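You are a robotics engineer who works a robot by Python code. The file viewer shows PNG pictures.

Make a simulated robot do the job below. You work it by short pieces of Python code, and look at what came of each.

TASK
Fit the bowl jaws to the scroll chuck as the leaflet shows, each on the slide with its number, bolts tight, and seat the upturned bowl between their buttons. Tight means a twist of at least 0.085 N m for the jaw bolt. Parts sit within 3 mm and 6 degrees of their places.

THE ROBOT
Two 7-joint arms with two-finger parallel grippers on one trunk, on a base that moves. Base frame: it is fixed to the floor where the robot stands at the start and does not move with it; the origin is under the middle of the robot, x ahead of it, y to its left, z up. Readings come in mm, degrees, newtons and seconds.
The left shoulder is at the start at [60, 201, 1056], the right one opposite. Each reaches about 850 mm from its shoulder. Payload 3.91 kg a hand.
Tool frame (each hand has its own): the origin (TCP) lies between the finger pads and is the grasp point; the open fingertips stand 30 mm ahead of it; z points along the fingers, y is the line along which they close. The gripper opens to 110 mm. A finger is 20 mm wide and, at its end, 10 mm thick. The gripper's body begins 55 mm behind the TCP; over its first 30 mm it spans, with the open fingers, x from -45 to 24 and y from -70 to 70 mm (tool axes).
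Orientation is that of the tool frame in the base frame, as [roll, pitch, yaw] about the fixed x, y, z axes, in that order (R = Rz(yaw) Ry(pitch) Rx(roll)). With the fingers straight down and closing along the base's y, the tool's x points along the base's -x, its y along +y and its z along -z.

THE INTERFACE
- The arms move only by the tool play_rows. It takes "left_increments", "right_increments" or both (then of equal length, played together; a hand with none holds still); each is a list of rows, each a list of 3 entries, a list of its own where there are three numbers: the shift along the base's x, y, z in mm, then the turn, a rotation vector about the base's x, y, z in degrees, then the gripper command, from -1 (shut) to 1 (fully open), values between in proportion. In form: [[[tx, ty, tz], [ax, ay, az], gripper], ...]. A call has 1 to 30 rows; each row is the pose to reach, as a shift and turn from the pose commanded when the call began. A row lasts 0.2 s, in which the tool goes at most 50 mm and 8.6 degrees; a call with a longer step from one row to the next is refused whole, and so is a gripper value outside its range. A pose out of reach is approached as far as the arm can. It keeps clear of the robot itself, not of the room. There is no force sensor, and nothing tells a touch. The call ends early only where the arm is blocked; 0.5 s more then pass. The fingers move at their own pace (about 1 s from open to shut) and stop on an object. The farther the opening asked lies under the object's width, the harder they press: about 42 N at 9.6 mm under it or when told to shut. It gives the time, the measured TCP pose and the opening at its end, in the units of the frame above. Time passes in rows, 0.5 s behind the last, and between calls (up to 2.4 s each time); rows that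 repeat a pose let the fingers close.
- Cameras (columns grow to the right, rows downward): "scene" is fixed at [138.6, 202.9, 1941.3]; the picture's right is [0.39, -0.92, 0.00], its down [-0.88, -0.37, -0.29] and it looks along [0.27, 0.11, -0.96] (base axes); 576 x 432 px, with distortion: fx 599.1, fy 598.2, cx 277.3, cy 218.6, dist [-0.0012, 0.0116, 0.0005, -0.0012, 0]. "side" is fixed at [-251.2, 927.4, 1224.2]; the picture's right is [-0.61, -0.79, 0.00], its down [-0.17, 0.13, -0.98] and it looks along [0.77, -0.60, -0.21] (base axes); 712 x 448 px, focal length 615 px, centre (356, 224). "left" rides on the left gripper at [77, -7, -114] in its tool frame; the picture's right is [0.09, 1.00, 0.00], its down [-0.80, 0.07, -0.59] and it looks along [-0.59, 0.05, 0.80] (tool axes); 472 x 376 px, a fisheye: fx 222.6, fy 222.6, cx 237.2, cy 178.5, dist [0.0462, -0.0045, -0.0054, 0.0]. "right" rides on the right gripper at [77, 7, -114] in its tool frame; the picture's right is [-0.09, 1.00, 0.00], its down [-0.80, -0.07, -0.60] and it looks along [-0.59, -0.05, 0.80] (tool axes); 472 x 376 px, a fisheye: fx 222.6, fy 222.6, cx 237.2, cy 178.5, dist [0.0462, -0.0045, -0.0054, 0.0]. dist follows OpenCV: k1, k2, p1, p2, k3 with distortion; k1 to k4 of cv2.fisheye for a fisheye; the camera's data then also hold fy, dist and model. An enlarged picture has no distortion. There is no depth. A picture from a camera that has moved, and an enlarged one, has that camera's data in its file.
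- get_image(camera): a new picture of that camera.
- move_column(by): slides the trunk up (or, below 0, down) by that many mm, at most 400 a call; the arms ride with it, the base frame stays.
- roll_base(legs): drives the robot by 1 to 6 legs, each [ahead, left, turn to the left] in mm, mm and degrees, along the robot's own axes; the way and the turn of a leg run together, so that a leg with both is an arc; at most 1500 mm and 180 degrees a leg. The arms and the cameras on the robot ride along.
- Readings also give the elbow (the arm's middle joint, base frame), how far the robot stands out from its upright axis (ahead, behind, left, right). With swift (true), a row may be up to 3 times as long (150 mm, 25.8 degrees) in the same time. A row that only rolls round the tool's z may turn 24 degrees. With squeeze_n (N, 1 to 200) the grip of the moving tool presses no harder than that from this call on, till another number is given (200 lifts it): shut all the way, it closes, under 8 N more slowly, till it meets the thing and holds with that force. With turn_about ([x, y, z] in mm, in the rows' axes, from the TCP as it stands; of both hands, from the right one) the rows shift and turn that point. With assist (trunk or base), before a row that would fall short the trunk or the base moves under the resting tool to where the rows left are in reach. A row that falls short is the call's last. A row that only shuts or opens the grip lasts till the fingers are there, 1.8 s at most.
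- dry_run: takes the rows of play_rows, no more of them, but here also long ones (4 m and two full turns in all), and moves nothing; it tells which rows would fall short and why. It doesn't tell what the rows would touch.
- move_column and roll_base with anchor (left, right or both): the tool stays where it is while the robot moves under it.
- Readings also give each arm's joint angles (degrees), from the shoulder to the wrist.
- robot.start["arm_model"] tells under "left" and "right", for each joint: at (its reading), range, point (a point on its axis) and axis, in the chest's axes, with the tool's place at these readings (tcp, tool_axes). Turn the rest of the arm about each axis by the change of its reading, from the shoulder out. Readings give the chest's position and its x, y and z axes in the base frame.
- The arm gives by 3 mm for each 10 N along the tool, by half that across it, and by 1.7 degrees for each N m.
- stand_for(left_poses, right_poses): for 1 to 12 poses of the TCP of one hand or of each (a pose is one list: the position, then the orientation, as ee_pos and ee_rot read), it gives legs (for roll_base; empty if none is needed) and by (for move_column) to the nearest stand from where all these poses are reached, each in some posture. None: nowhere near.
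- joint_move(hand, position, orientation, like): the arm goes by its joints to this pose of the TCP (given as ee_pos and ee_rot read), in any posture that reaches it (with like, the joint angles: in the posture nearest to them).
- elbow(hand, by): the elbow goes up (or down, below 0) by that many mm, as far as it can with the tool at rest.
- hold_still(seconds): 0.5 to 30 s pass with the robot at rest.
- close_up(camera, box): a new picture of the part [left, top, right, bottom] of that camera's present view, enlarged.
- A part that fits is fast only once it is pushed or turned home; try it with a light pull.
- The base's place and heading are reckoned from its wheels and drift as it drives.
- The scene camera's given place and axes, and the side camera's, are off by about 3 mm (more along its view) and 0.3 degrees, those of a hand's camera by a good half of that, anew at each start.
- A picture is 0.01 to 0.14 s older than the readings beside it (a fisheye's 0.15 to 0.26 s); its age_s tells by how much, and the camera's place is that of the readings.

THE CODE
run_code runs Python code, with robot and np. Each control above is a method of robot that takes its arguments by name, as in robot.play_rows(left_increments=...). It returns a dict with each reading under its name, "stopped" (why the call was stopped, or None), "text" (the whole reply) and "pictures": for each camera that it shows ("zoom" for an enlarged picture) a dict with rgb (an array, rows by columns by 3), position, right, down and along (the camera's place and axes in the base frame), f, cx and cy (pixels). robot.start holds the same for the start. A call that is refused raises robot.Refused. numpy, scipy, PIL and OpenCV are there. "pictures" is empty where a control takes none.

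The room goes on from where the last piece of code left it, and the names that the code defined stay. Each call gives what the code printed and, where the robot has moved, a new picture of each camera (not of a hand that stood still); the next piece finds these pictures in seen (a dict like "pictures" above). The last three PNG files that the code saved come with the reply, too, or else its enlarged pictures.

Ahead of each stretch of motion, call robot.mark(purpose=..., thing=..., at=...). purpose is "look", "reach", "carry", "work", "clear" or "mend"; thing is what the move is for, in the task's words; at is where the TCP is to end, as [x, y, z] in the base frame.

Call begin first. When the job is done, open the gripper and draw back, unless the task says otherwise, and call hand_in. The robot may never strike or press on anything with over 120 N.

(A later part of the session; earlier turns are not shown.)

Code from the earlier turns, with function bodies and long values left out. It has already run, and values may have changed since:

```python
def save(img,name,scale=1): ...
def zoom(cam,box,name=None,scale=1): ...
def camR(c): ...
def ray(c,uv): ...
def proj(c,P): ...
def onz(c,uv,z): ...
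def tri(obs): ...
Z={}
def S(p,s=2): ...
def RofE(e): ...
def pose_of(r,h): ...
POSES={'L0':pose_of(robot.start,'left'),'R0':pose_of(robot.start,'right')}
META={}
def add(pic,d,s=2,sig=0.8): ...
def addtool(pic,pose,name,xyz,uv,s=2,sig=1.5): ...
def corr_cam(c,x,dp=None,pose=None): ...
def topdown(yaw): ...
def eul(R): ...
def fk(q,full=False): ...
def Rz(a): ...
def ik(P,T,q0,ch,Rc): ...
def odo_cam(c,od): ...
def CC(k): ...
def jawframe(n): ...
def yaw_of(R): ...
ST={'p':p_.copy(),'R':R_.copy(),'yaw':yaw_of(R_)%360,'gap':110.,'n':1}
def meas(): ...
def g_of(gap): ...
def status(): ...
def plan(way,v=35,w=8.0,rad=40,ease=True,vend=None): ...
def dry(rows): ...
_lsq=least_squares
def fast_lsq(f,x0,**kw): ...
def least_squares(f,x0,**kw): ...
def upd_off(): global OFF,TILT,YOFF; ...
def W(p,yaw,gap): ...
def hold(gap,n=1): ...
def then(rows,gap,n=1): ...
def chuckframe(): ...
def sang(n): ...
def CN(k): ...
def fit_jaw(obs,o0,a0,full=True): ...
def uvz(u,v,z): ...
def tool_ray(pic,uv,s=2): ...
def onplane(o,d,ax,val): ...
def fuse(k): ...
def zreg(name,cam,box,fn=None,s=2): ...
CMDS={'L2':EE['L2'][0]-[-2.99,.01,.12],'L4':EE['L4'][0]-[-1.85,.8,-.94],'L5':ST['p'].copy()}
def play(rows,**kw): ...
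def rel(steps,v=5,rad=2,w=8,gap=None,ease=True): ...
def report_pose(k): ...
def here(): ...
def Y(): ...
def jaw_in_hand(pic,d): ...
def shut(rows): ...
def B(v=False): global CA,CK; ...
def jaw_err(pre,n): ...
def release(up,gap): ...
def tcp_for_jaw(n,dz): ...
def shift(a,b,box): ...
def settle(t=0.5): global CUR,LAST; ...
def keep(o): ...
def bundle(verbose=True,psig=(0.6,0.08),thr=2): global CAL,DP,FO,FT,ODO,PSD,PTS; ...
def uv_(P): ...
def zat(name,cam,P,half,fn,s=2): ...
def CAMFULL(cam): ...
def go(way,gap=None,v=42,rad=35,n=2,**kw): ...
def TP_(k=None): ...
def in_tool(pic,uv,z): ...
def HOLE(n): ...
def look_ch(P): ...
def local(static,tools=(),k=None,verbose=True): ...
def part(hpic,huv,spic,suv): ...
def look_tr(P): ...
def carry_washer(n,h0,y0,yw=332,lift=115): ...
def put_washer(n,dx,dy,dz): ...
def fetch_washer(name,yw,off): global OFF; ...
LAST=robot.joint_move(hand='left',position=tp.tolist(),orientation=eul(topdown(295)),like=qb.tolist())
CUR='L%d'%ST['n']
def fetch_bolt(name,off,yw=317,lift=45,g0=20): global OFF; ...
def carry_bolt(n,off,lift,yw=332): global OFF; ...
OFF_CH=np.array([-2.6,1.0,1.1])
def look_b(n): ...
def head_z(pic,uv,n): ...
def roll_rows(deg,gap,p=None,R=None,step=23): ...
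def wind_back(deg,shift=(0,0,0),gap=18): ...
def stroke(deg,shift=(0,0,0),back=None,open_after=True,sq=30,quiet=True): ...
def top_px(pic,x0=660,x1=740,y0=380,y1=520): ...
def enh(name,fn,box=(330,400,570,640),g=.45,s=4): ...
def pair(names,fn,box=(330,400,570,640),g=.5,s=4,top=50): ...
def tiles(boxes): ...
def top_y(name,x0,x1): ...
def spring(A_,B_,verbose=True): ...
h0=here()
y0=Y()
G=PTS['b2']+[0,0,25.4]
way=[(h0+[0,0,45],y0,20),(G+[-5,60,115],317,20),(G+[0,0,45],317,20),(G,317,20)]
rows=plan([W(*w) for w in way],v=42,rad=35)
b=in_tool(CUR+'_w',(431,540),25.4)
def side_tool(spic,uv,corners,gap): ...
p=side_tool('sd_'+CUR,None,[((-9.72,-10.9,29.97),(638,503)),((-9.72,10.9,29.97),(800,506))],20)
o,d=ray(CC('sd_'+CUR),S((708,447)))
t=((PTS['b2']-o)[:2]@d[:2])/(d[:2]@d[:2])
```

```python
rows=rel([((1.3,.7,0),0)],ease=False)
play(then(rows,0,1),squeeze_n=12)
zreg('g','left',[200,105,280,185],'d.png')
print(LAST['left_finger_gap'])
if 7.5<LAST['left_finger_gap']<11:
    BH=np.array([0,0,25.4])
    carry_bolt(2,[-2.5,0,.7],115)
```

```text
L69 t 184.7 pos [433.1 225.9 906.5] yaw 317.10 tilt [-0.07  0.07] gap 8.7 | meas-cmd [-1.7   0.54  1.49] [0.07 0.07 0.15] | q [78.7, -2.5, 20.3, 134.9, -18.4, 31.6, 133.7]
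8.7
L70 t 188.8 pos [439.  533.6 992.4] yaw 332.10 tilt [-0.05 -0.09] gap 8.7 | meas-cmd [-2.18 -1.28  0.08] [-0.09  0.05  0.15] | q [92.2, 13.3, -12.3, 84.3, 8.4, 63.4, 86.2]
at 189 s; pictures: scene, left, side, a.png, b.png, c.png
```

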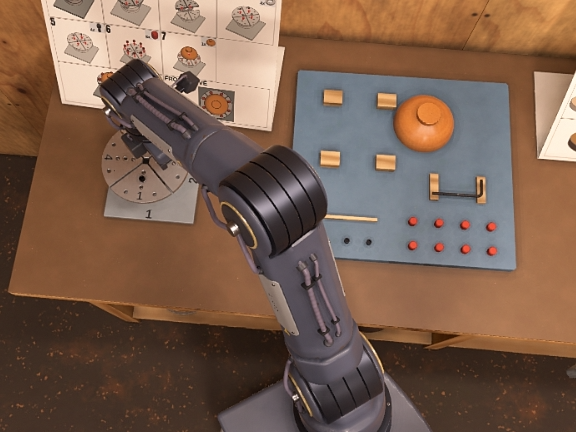

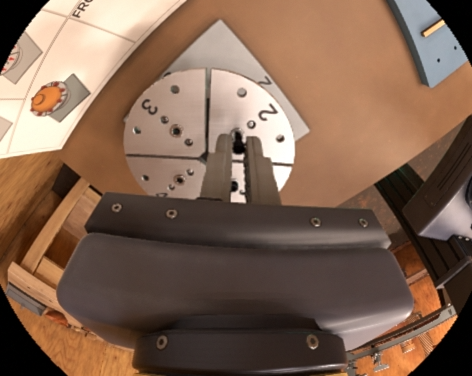

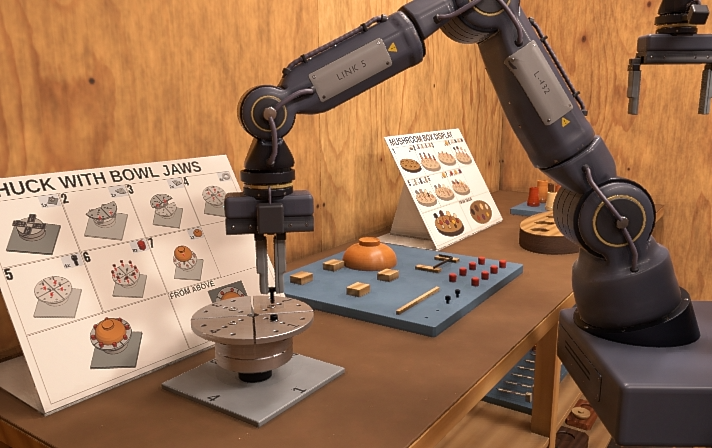

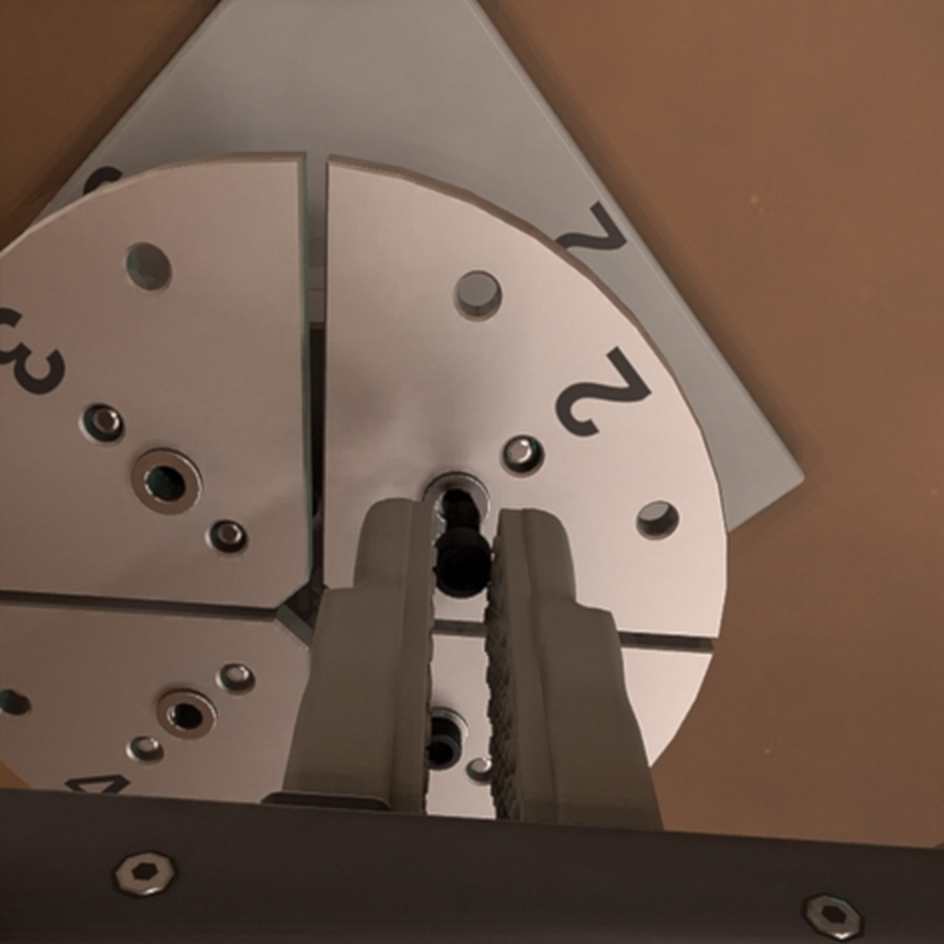

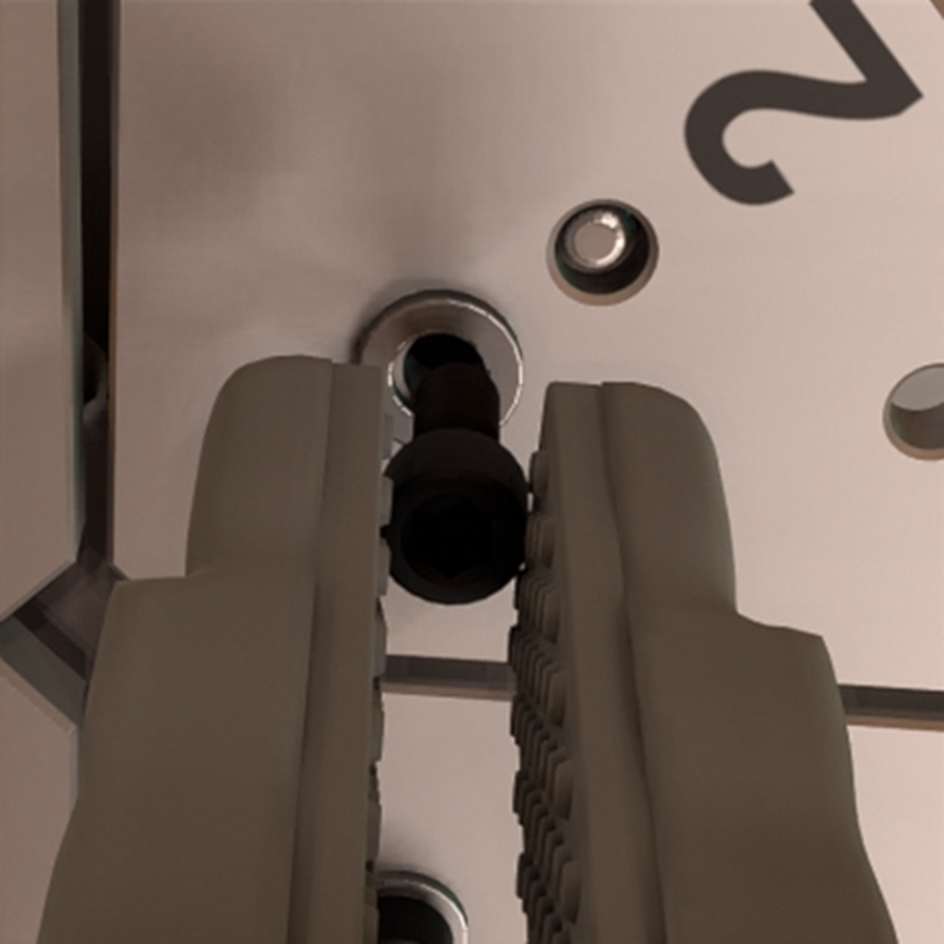

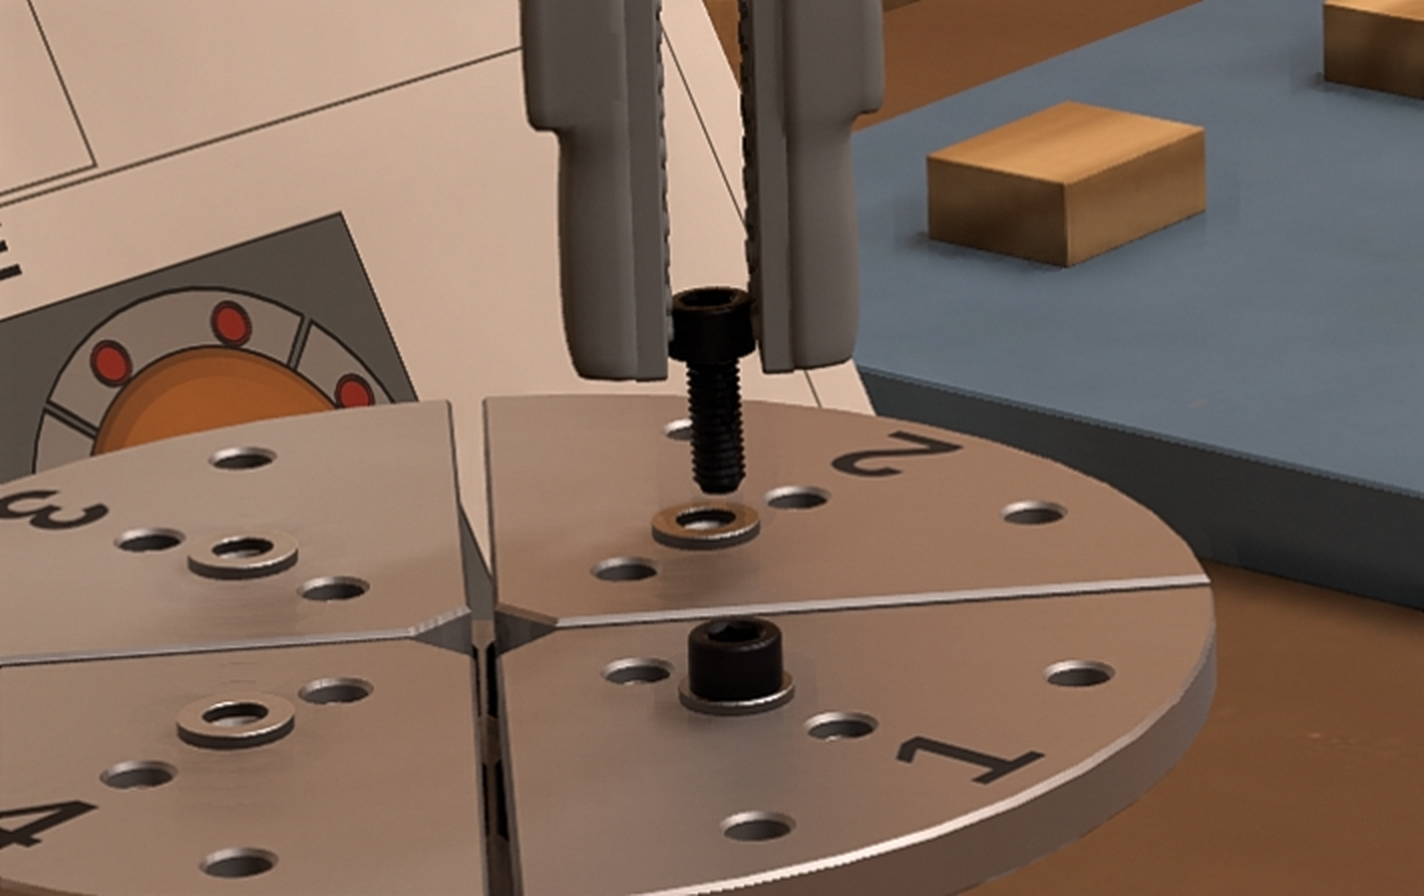

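```python
def auto(pic,uvs):
    c=corr_cam(Z[pic],CAL['left'],np.zeros(6),POSES[META[pic][1]]);names=[n for n in PTS if n[0]=='J'];pp=proj(c,np.array([PTS[n] for n in names]))
    out={}
    for uv in uvs:
        d=np.linalg.norm(pp-S(uv),axis=1);out[names[d.argmin()]]=uv
    return (pic,out)
def tips(spic,l,r,gap):
    h=gap/2+.9;return [(spic,(-9.72,-h,29.97),l),(spic,(-9.72,h,29.97),r)]
k=CUR
st=[auto(k+'_j',[(478,295),(657,518),(522,454),(148,266),(102,423),(227,536),(235,678),(145,749)]),auto(k+'_w',[(602,252)])];print(st)
local(st,tips('sd_'+k,(667,380),(763,373),8.7))
Hd=part(k+'_w',(454,540),'sd_'+k,(712,299))
Wc=part(k+'_w',(442,369),'sd_'+k,(706,519));print('washer-hole',Wc-HOLE(2))
pair([k+'_w'],'a.png',box=(330,280,570,640),s=5,top=40)
def showp(pic,P): return (proj(CC(pic),P)+.5)*2-.5
p,R=TP_();T=Hd+R@[0,0,22];print('tip if straight',T-HOLE(2),showp('sd_'+k,T),showp(k+'_w',T))
```

```text
[('L70_j', {'J2a': (478, 295), 'J2b': (657, 518), 'J2o': (522, 454), 'J3b': (148, 266), 'J3o': (102, 423), 'J3i': (227, 536), 'J4i': (235, 678), 'J4o': (145, 749)}), ('L70_w', {'J2o': (602, 252)})]
pose fit max px 1.0781796388761222 [-0.91  0.85 -0.23 -0.01 -0.02  0.06]
L70 true [438.12 535.39 992.69] true-cmd [-3.06  0.52  0.37] true-ee [-0.88  1.79  0.29]
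part [438.78 534.73 968.17] miss [0.32, 0.32] in tool [ 0.91  0.26 24.52]
part [439.07 535.78 942.8 ] miss [0.07, 0.07] in tool [ 0.69 -0.83 49.89]
washer-hole [ 0.75 -0.14  1.37]
tip if straight [ 0.43 -1.21  4.75] [715.49 488.78] [456.81 388.03]
at 189 s; pictures: a.png
```

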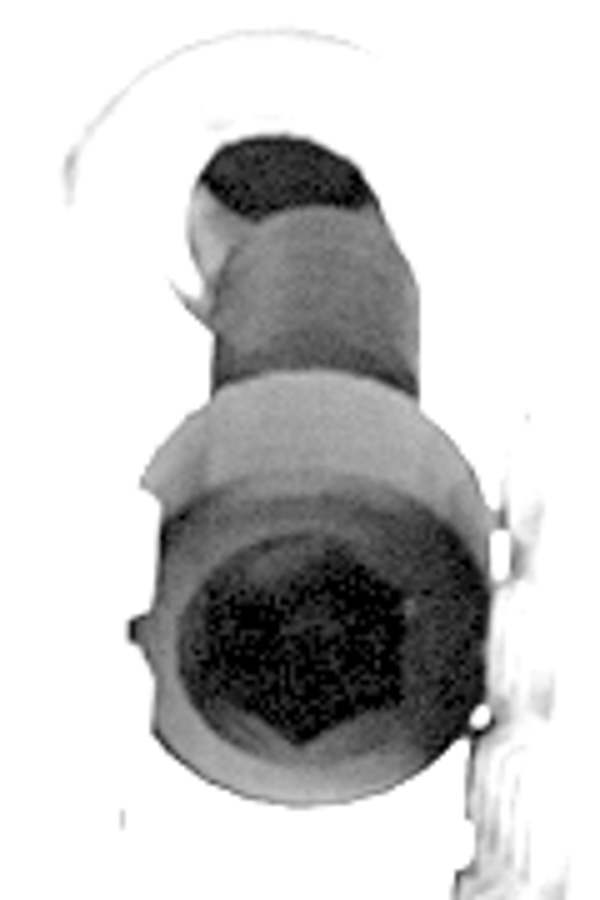

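```python
robot.mark(purpose="carry",thing="jaw bolt",at=(ST['p']+OFF_CH+[0,1.2,-17.6]).tolist())
rows=rel([((.4,1.15,-1),0),((.35,1.2,-5),0),((0,1.2,-9),0),((0,1.2,-17.6),0)],v=3.5,rad=1,gap=0)
play(then(rows,0,3))
look_ch(HOLE(2)+[0,0,10])
```

```text
L71 t 191.1 pos [438.8 535.  977.8] yaw 332.10 tilt [-0.01 -0.22] gap 8.9 | meas-cmd [-2.38 -1.08  3.08] [-0.22  0.01  0.15] | q [92.2, 14.9, -12.5, 84.8, 9.1, 61.4, 85.6]
at 191 s; pictures: scene, left, side, a.png, b.png, c.png
```

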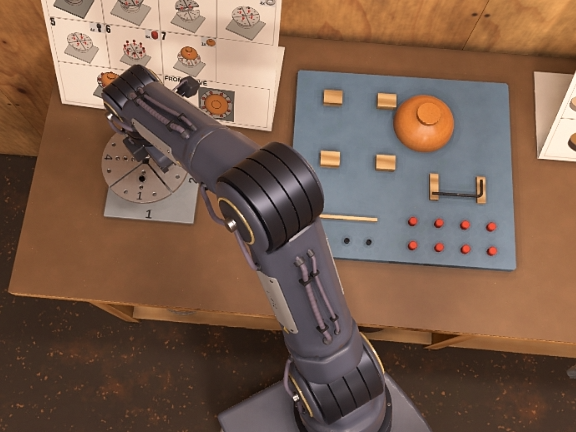

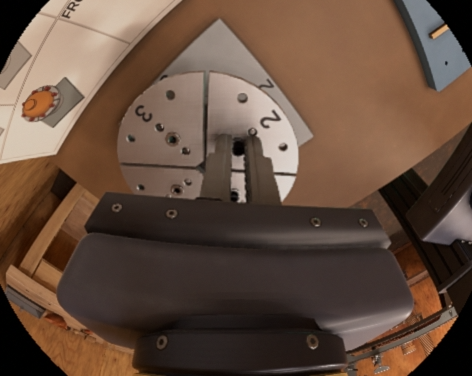

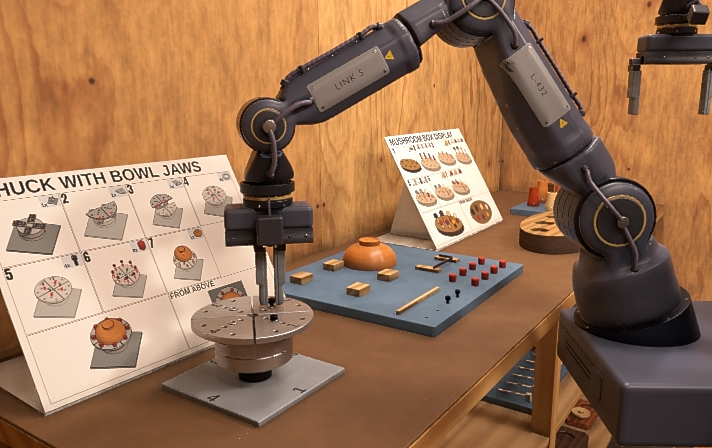

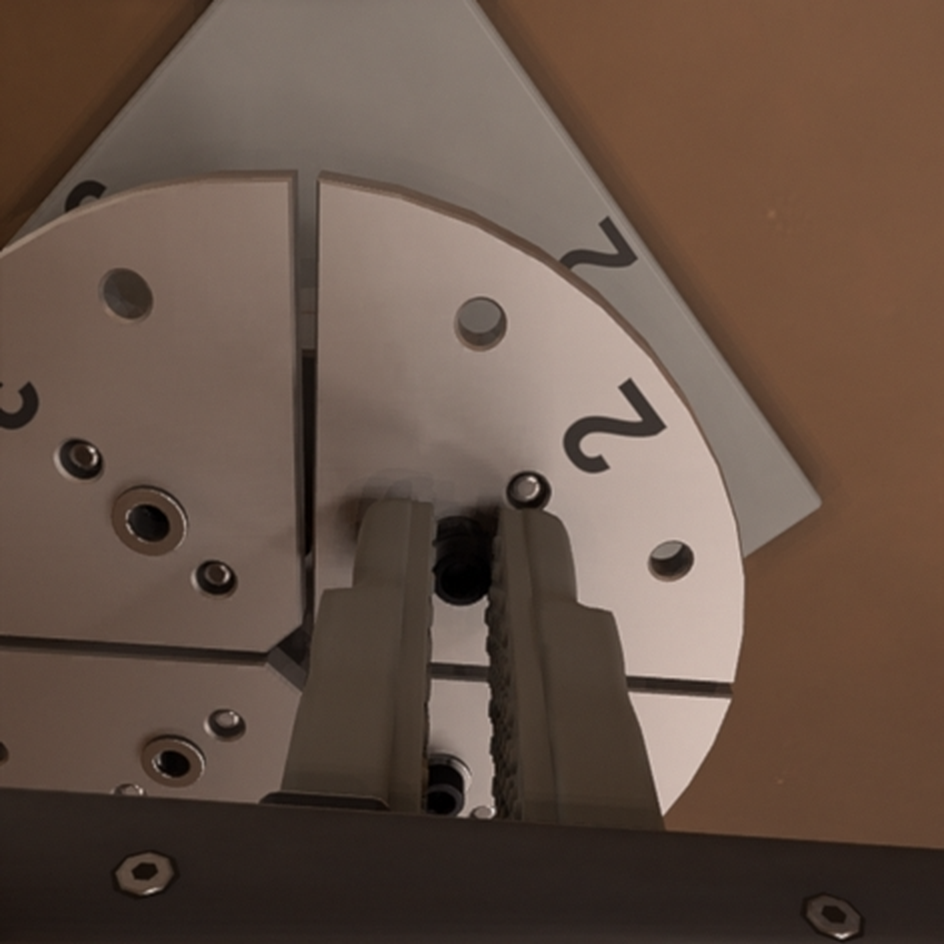

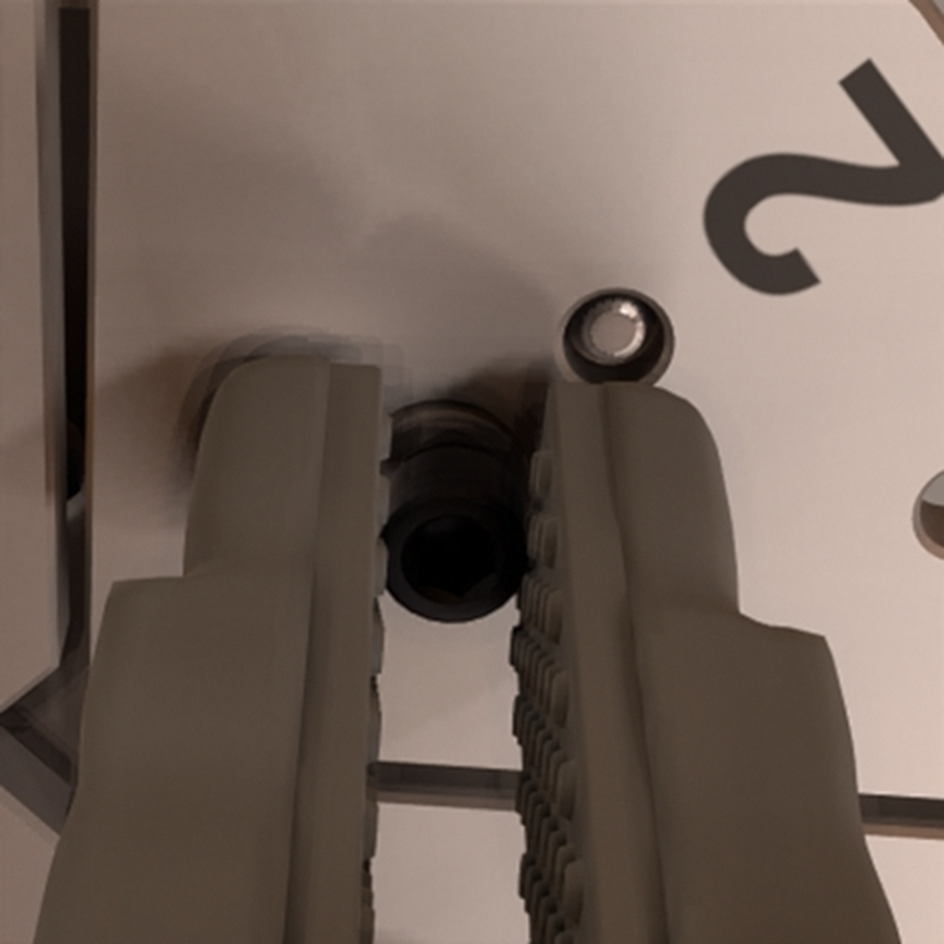

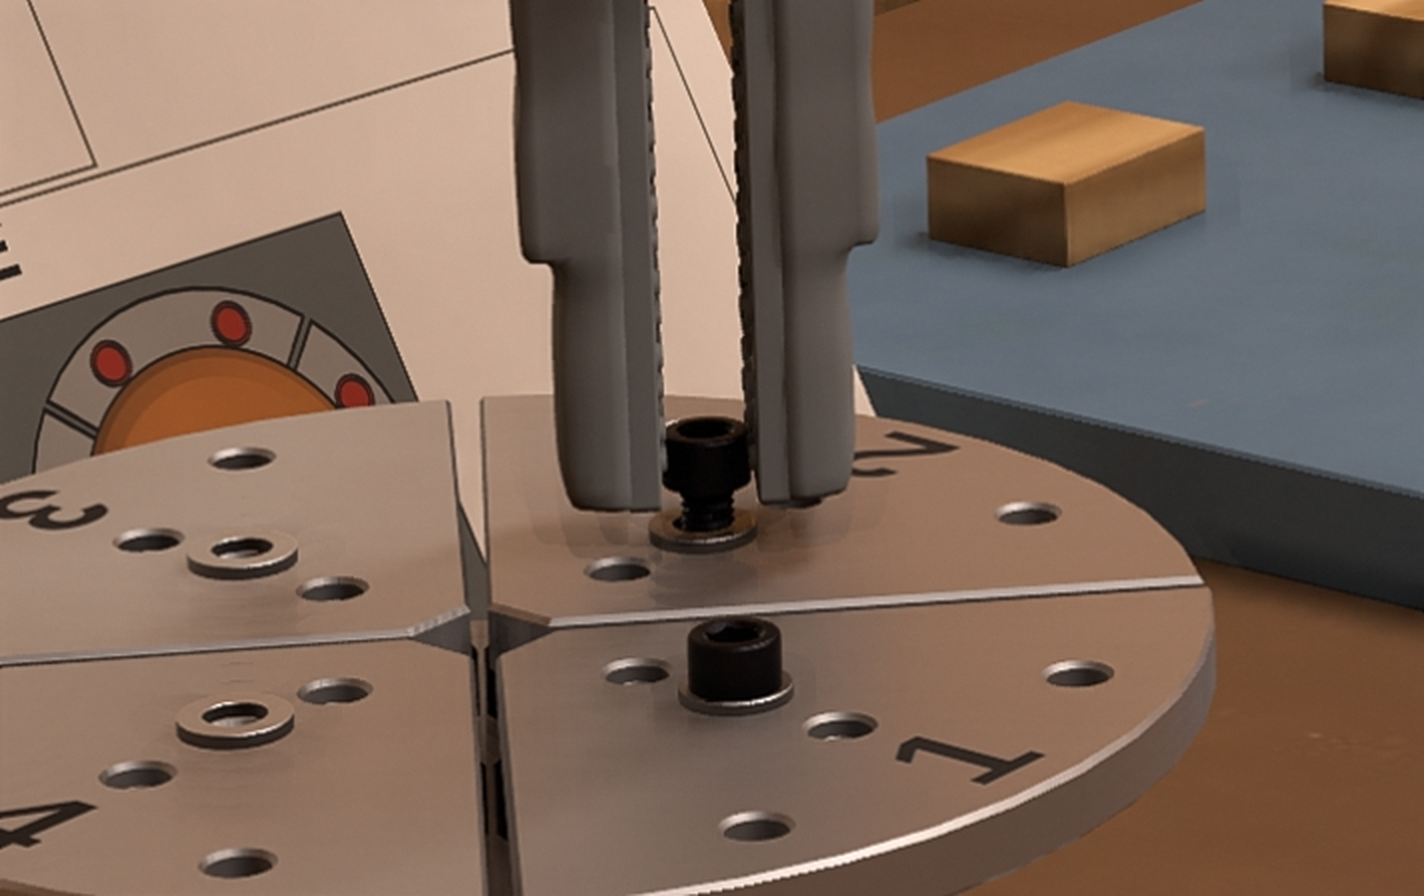

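```python
k=CUR
st=[auto(k+'_j',[(127,294),(79,458),(214,578),(224,724)])];print(st)
local(st,tips('sd_'+k,(661,510),(758,503),8.9))
Hd=part(k+'_w',(451,558),'sd_'+k,(706,429));print('head-hole',Hd-HOLE(2))
for n,hu,su in [('J2o',(618,342),None),]:
    print(n,onz(CC(k+'_w'),S(hu),PTS[n][2])-PTS[n])
for n,hu in [('J2a',(481,323)),('J2b',(671,560)),('J2o',(528,491))]: print(n,onz(CC(k+'_j'),S(hu),PTS[n][2])-PTS[n])
print(onz(CC(k+'_j'),S((443,795)),941.4+7.4)-HOLE(1), head_z('sd_'+k,(734,630),1))
print(showp('sd_'+k,HOLE(2)+[0,0,1.6]))
pair([k+'_w'],'a.png',box=(330,280,570,640),s=5,top=40)
```

```text
[('L71_j', {'J3b': (127, 294), 'J3o': (79, 458), 'J3i': (214, 578), 'J4i': (224, 724)})]
pose fit max px 0.6881110941376107 [-0.24 -0.04 -0.61 -0.04  0.    0.09]
L71 true [438.41 536.   977.82] true-cmd [-2.77 -0.08  3.1 ] true-ee [-0.39  1.    0.02]
part [438.22 536.08 953.57] miss [0.09, 0.09] in tool [-0.24 -0.06 24.25]
head-hole [-0.1   0.16 12.14]
J2o [0.1  0.28 0.  ]
J2a [0.16 0.26 0.  ]
J2b [0.21 0.53 0.  ]
J2o [0.39 0.29 0.  ]
[ 1.56 -1.36  7.38] (np.float64(7.38), array([0.03, 0.05]))
[708.97 519.04]
at 191 s; pictures: a.png
```

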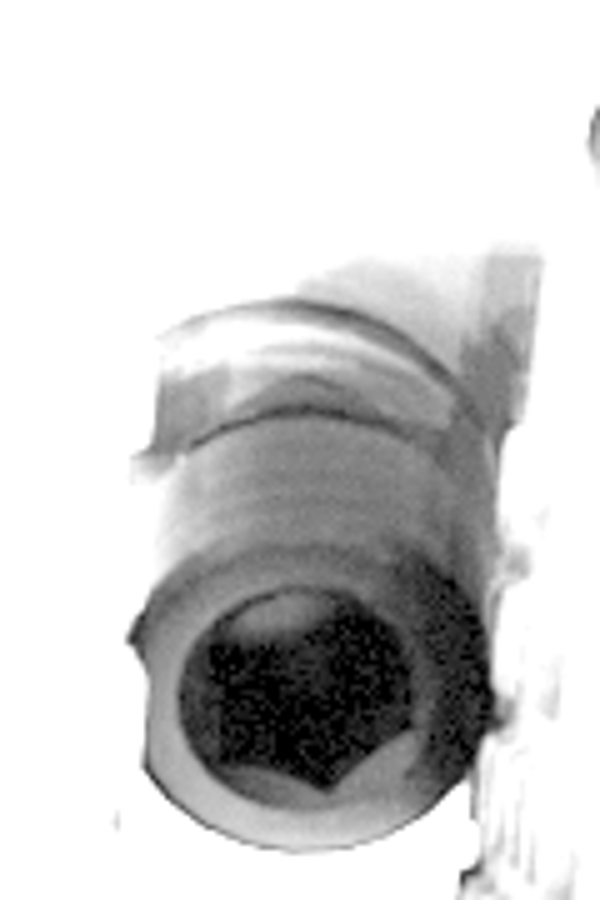

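```python
rows=then(roll_rows(240,0),0,1);dry(rows)
robot.mark(purpose="work",thing="jaw bolt",at=(ST['p']+OFF_CH).tolist())
play(then(rows,18,1),squeeze_n=30)
dry(wind_back(345))
```

```text
13 left hand would fall short: row 9, 10, 11 (row 9: joint 6, 7 at its end (1 is at the shoulder); short by 1.0 mm and 48.0 degrees; another posture of the arm reaches the last pose; with assist the robot looks for a place from which the rows are in reach)
L72 t 194.7 pos [438.6 536.5 975.5] yaw 92.10 tilt [ 0.21 -0.19] gap 17.7 | meas-cmd [-2.58  0.42  0.78] [-0.19 -0.21  0.15] | q [112.1, 15.0, 12.8, 85.1, 0.5, 60.4, -148.1]
17 left hand would fall short: row 10, 11, 12, 13, 14, 15, 16 (row 10: joint 1, 7 at its end (1 is at the shoulder); short by 3.0 mm and 128.0 degrees; another posture of the arm reaches the last pose; with assist the robot looks for a place from which the rows are in reach)
at 195 s; pictures: scene, left, side
```

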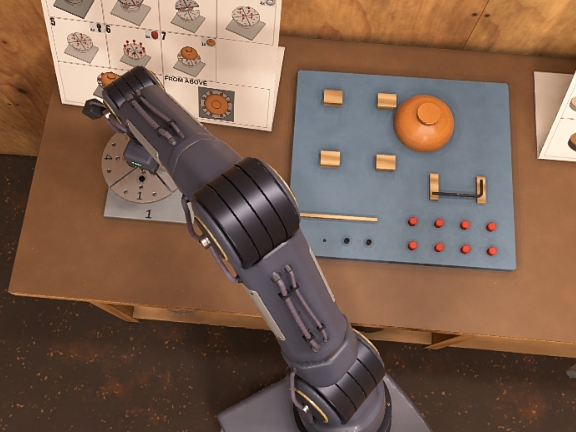

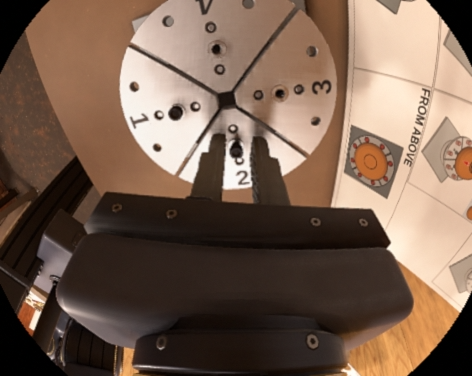

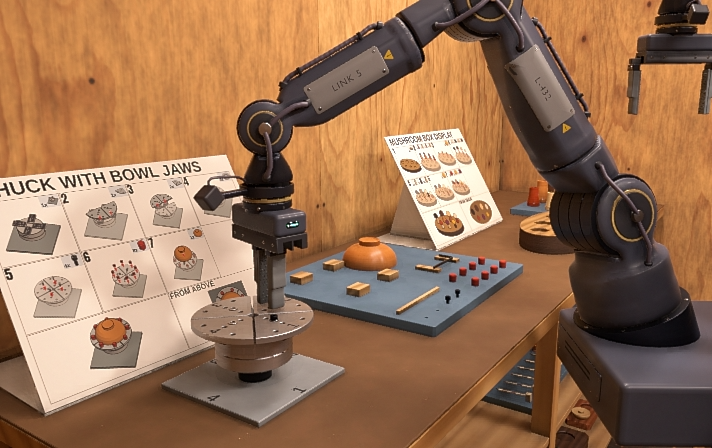

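```python
m=robot.start['arm_model']['left']
print([j['range'] for j in m['joints']] if 'joints' in m else m)
print(LAST['text'])
```

```text
{'at': [1.88, -11.0, 2.81, 92.27, -19.74, 98.51, -2.1], 'range': [[-129.0, 129.0], [-84.0, 118.0], [-147.0, 147.0], [2.0, 152.0], [-164.0, 164.0], [-115.0, 115.0], [-172.0, 172.0]], 'point': [[59.2, 145.6, -150.8], [59.1, 200.7, 0.4], [39.7, 234.1, 94.1], [-5.6, 312.2, 312.8], [93.1, 315.8, 327.7], [302.7, 323.5, 359.3], [302.8, 323.6, 289.3]], 'axis': [[-0.0008, 0.3422, 0.9396], [-0.0325, 0.9391, -0.3421], [0.1914, -0.3301, -0.9244], [0.0157, 0.9427, -0.3334], [-0.9882, -0.0362, -0.1488], [-0.0367, 0.9993, 0.0007], [-0.0009, -0.0007, 1.0]], 'slides': [False, False, False, False, False, False, False], 'tcp': [302.9, 323.7, 154.3], 'tool_axes': [[-1.0, 0.0, -0.0009], [0.0, 1.0, 0.0008], [0.0009, 0.0007, -1.0]]}
time: 194.7
left_ee_pos: [438.6, 536.5, 975.5]
left_ee_rot: [179.8, 0.2, 92.1]
left_finger_gap: 17.7
left_joint angles: [112.1, 15.0, 12.8, 85.1, 0.5, 60.4, -148.1]
left_elbow: [299.1, 301.4, 1335.5]
right_ee_pos: [271.6, -167.4, 1212.7]
right_ee_rot: [-179.9, -0.2, 139.6]
right_finger_gap: 110.1
right_joint angles: [-59.4, 17.6, -9.0, 82.9, -9.9, 95.4, 51.0]
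right_elbow: [-37.4, -224.9, 1388.6]
left joints allow a turn about the tool's z of: [30.0, -360.0]
trunk travel left (down, up): [-500.0, 90.0]
robot x, y, heading: [27.7, 21.7, -40.0]
stands out: [361.0, 287.0, 736.0, 301.0]
chest position: [29.3, 21.9, 1056.8]
chest axes: [[0.7617, -0.6479, -0.0004], [0.6479, 0.7617, -0.0013], [0.0011, 0.0007, 1.0]]
at 195 s; pictures: none, as the robot has not moved
```

```python
look_b(2);prev=CUR
stroke(342,back=335,quiet=False)
print([l for l in LAST['text'].split('\n') if 'allow' in l])
look_b(2)
from PIL import Image
def sidepair(names,fn,box=(600,380,820,580),s=4):
    x0,y0,x1,y1=[v//2 for v in box]
    Image.fromarray(np.hstack([np.asarray(Image.fromarray((np.clip(np.asarray(Z[n]['rgb'],float)[y0:y1,x0:x1]/200,0,1)**.6*255).astype(np.uint8)).resize(((x1-x0)*s,(y1-y0)*s),Image.BICUBIC)) for n in names])).save(fn)
sidepair(['sd_L71','sd_'+prev,'sd_'+CUR],'c.png')
```

```text
L73 t 199.7 pos [438.6 537.  974.7] yaw 427.10 tilt [-0.18  0.08] gap 9.1 | meas-cmd [-2.58  0.92 -0.02] [0.08 0.18 0.15] | q [70.5, 18.3, -41.4, 84.9, 20.3, 62.9, 172.7]
L74 t 203.8 pos [439.7 534.9 974.7] yaw 84.60 tilt [-0.21 -0.08] gap 17.6 | meas-cmd [-1.48 -1.18 -0.02] [-0.08  0.21 -0.35] | q [109.2, 14.9, 9.3, 85.1, 1.2, 60.4, -155.9]
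["left joints allow a turn about the tool's z of: [20.0, -360.0]"]
at 204 s; pictures: scene, left, side, a.png, b.png, c.png
```

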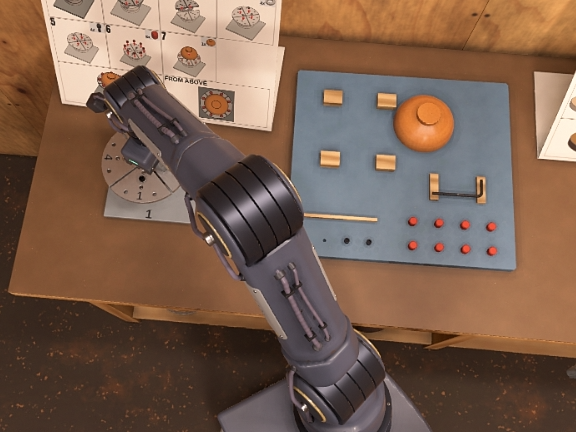

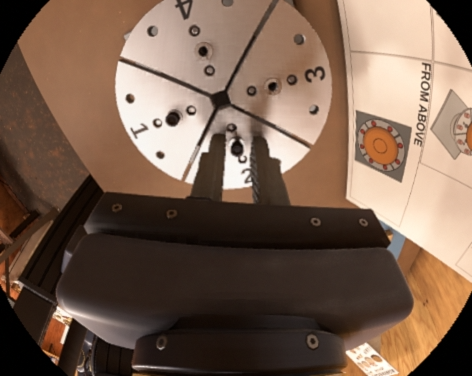

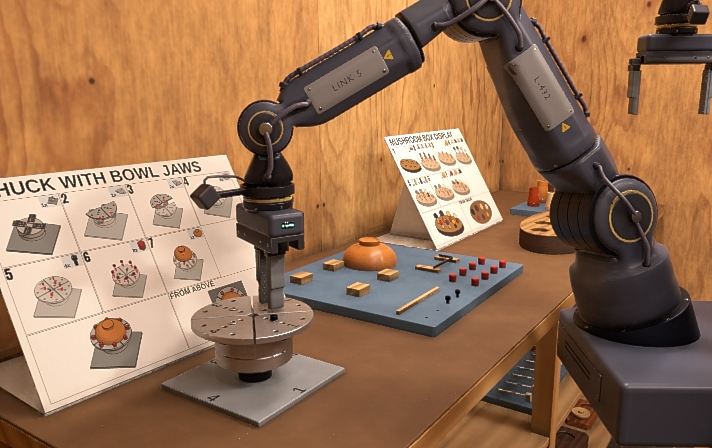

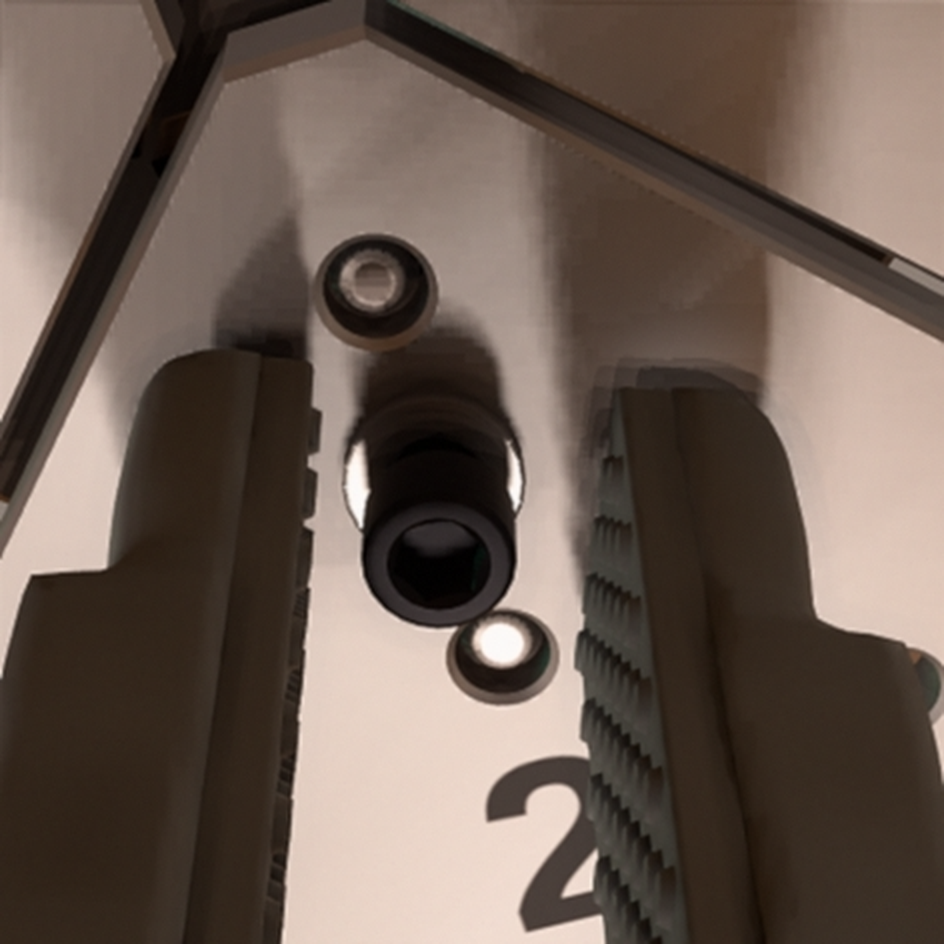

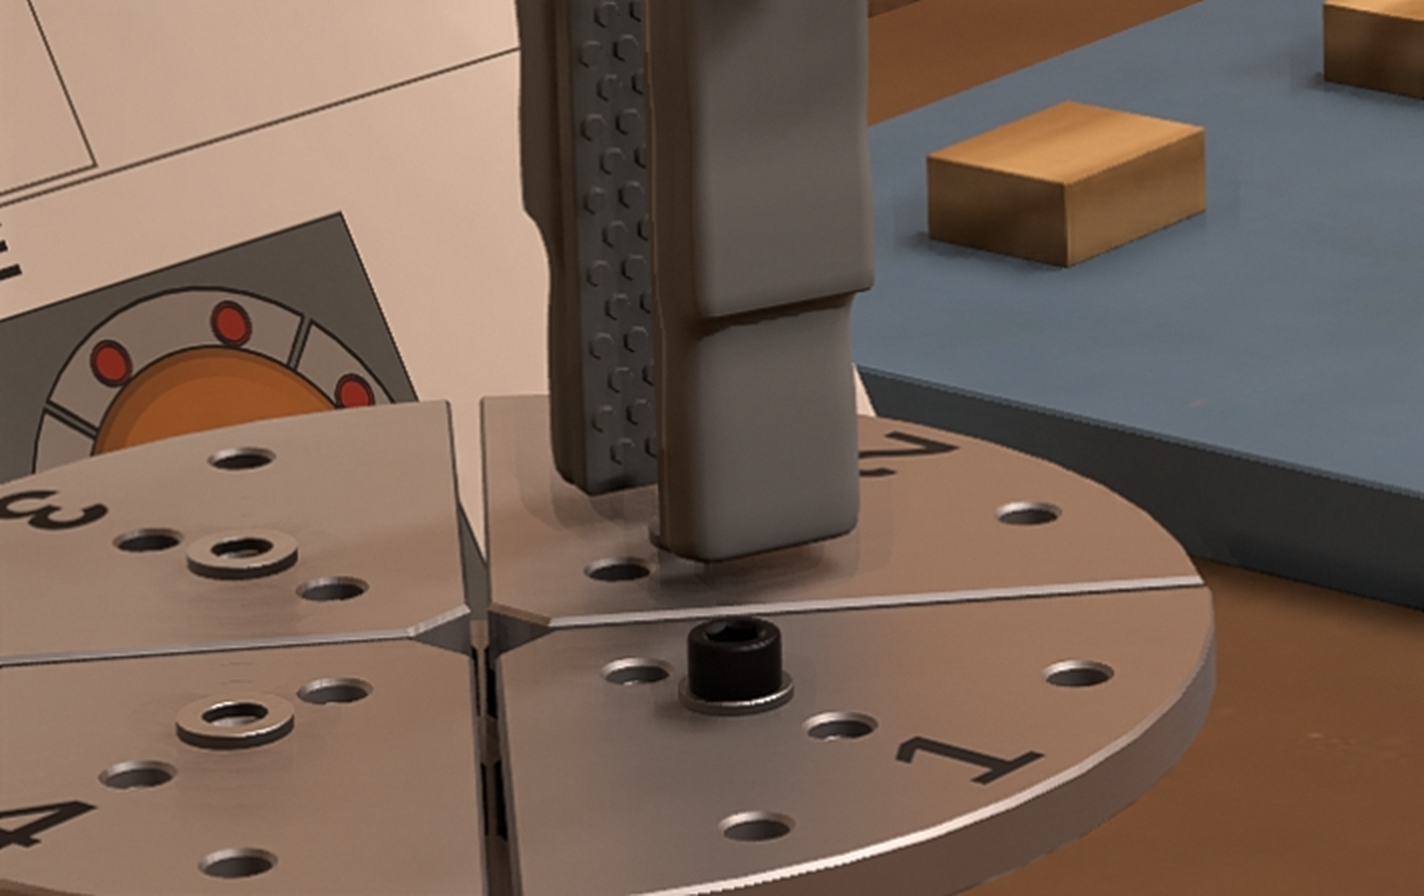

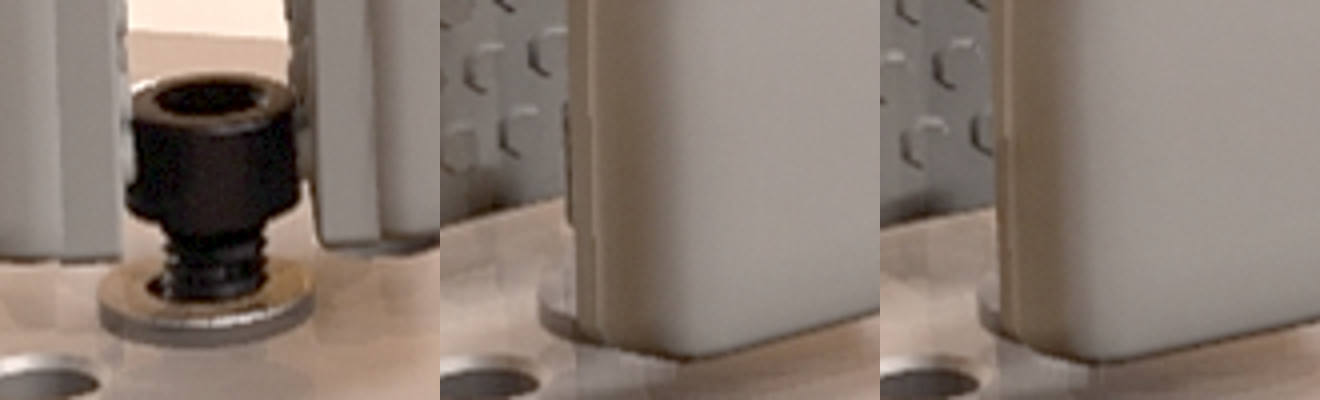

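```python
def hz(pic,head,pi,po,n):
    c=corr_cam(Z[pic],CAL['left'],np.zeros(6),(CMDS[META[pic][1]]+OFF_CH,POSES[META[pic][1]][1])) if False else corr_cam(Z[pic],CAL['left'],np.zeros(6),POSES[META[pic][1]])
    z0=HOLE(n)[2];D=np.linalg.norm(PTS['J%di'%n]-PTS['J%do'%n])
    a,b=onz(c,S(pi),z0),onz(c,S(po),z0)
    fr=np.linalg.norm(HOLE(n)-PTS['J%di'%n])/D
    H=a+(b-a)*fr
    o,d=ray(c,S(head));t=((H-o)[:2]@d[:2])/(d[:2]@d[:2]);P=o+t*d
    print('head top above jaw',round(P[2]-z0,2),'side miss',(P-H)[:2].round(2),'scale',round(np.linalg.norm(a-b)/D,3))
hz('L74_w',(439,563),(376,291),(502,656),2)
hz('L67_w',(450,526),(521,641),(374,283),1)
pair(['L72_w','L74_w'],'a.png',box=(300,360,600,660),s=4,top=40)
```

```text
head top above jaw 11.24 side miss [-0.08  0.  ] scale 1.003
head top above jaw 7.19 side miss [-0.01 -0.12] scale 0.996
at 204 s; pictures: a.png
```

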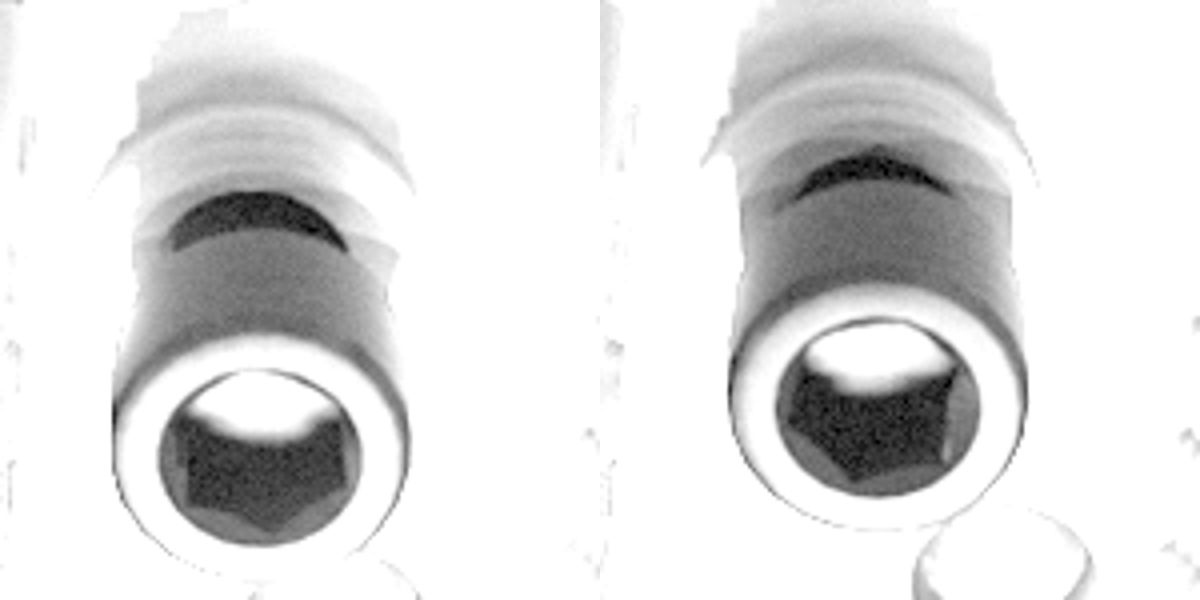

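```python
stroke(340,back=335)
for i in range(3): stroke(340)
look_b(2)
```

```text
L76 t 213.3 pos [439.  534.9 975.6] yaw 79.80 tilt [-0.06  0.21] gap 17.6 | meas-cmd [-2.18 -1.18  0.88] [ 0.21  0.06 -0.15] | q [108.1, 14.8, 7.9, 85.2, 1.8, 60.4, -161.2]
L78 t 222.2 pos [439.5 534.8 975.1] yaw 79.90 tilt [0.05 0.3 ] gap 17.8 | meas-cmd [-1.68 -1.28  0.38] [ 0.3  -0.05 -0.05] | q [108.1, 14.5, 7.8, 85.4, 1.9, 60.3, -161.1]
L80 t 232.3 pos [438.4 535.5 975.2] yaw 79.90 tilt [-0.2   0.04] gap 18.2 | meas-cmd [-2.78 -0.58  0.48] [ 0.03  0.2  -0.05] | q [108.7, 14.9, 8.7, 84.9, 1.4, 60.6, -160.9]
L82 t 241.3 pos [440.2 535.5 975.3] yaw 79.90 tilt [-0.21 -0.06] gap 18.0 | meas-cmd [-0.98 -0.58  0.58] [-0.06  0.21 -0.05] | q [109.1, 14.9, 9.1, 85.0, 1.4, 60.7, -160.7]
at 241 s; pictures: scene, left, side, a.png, b.png
```

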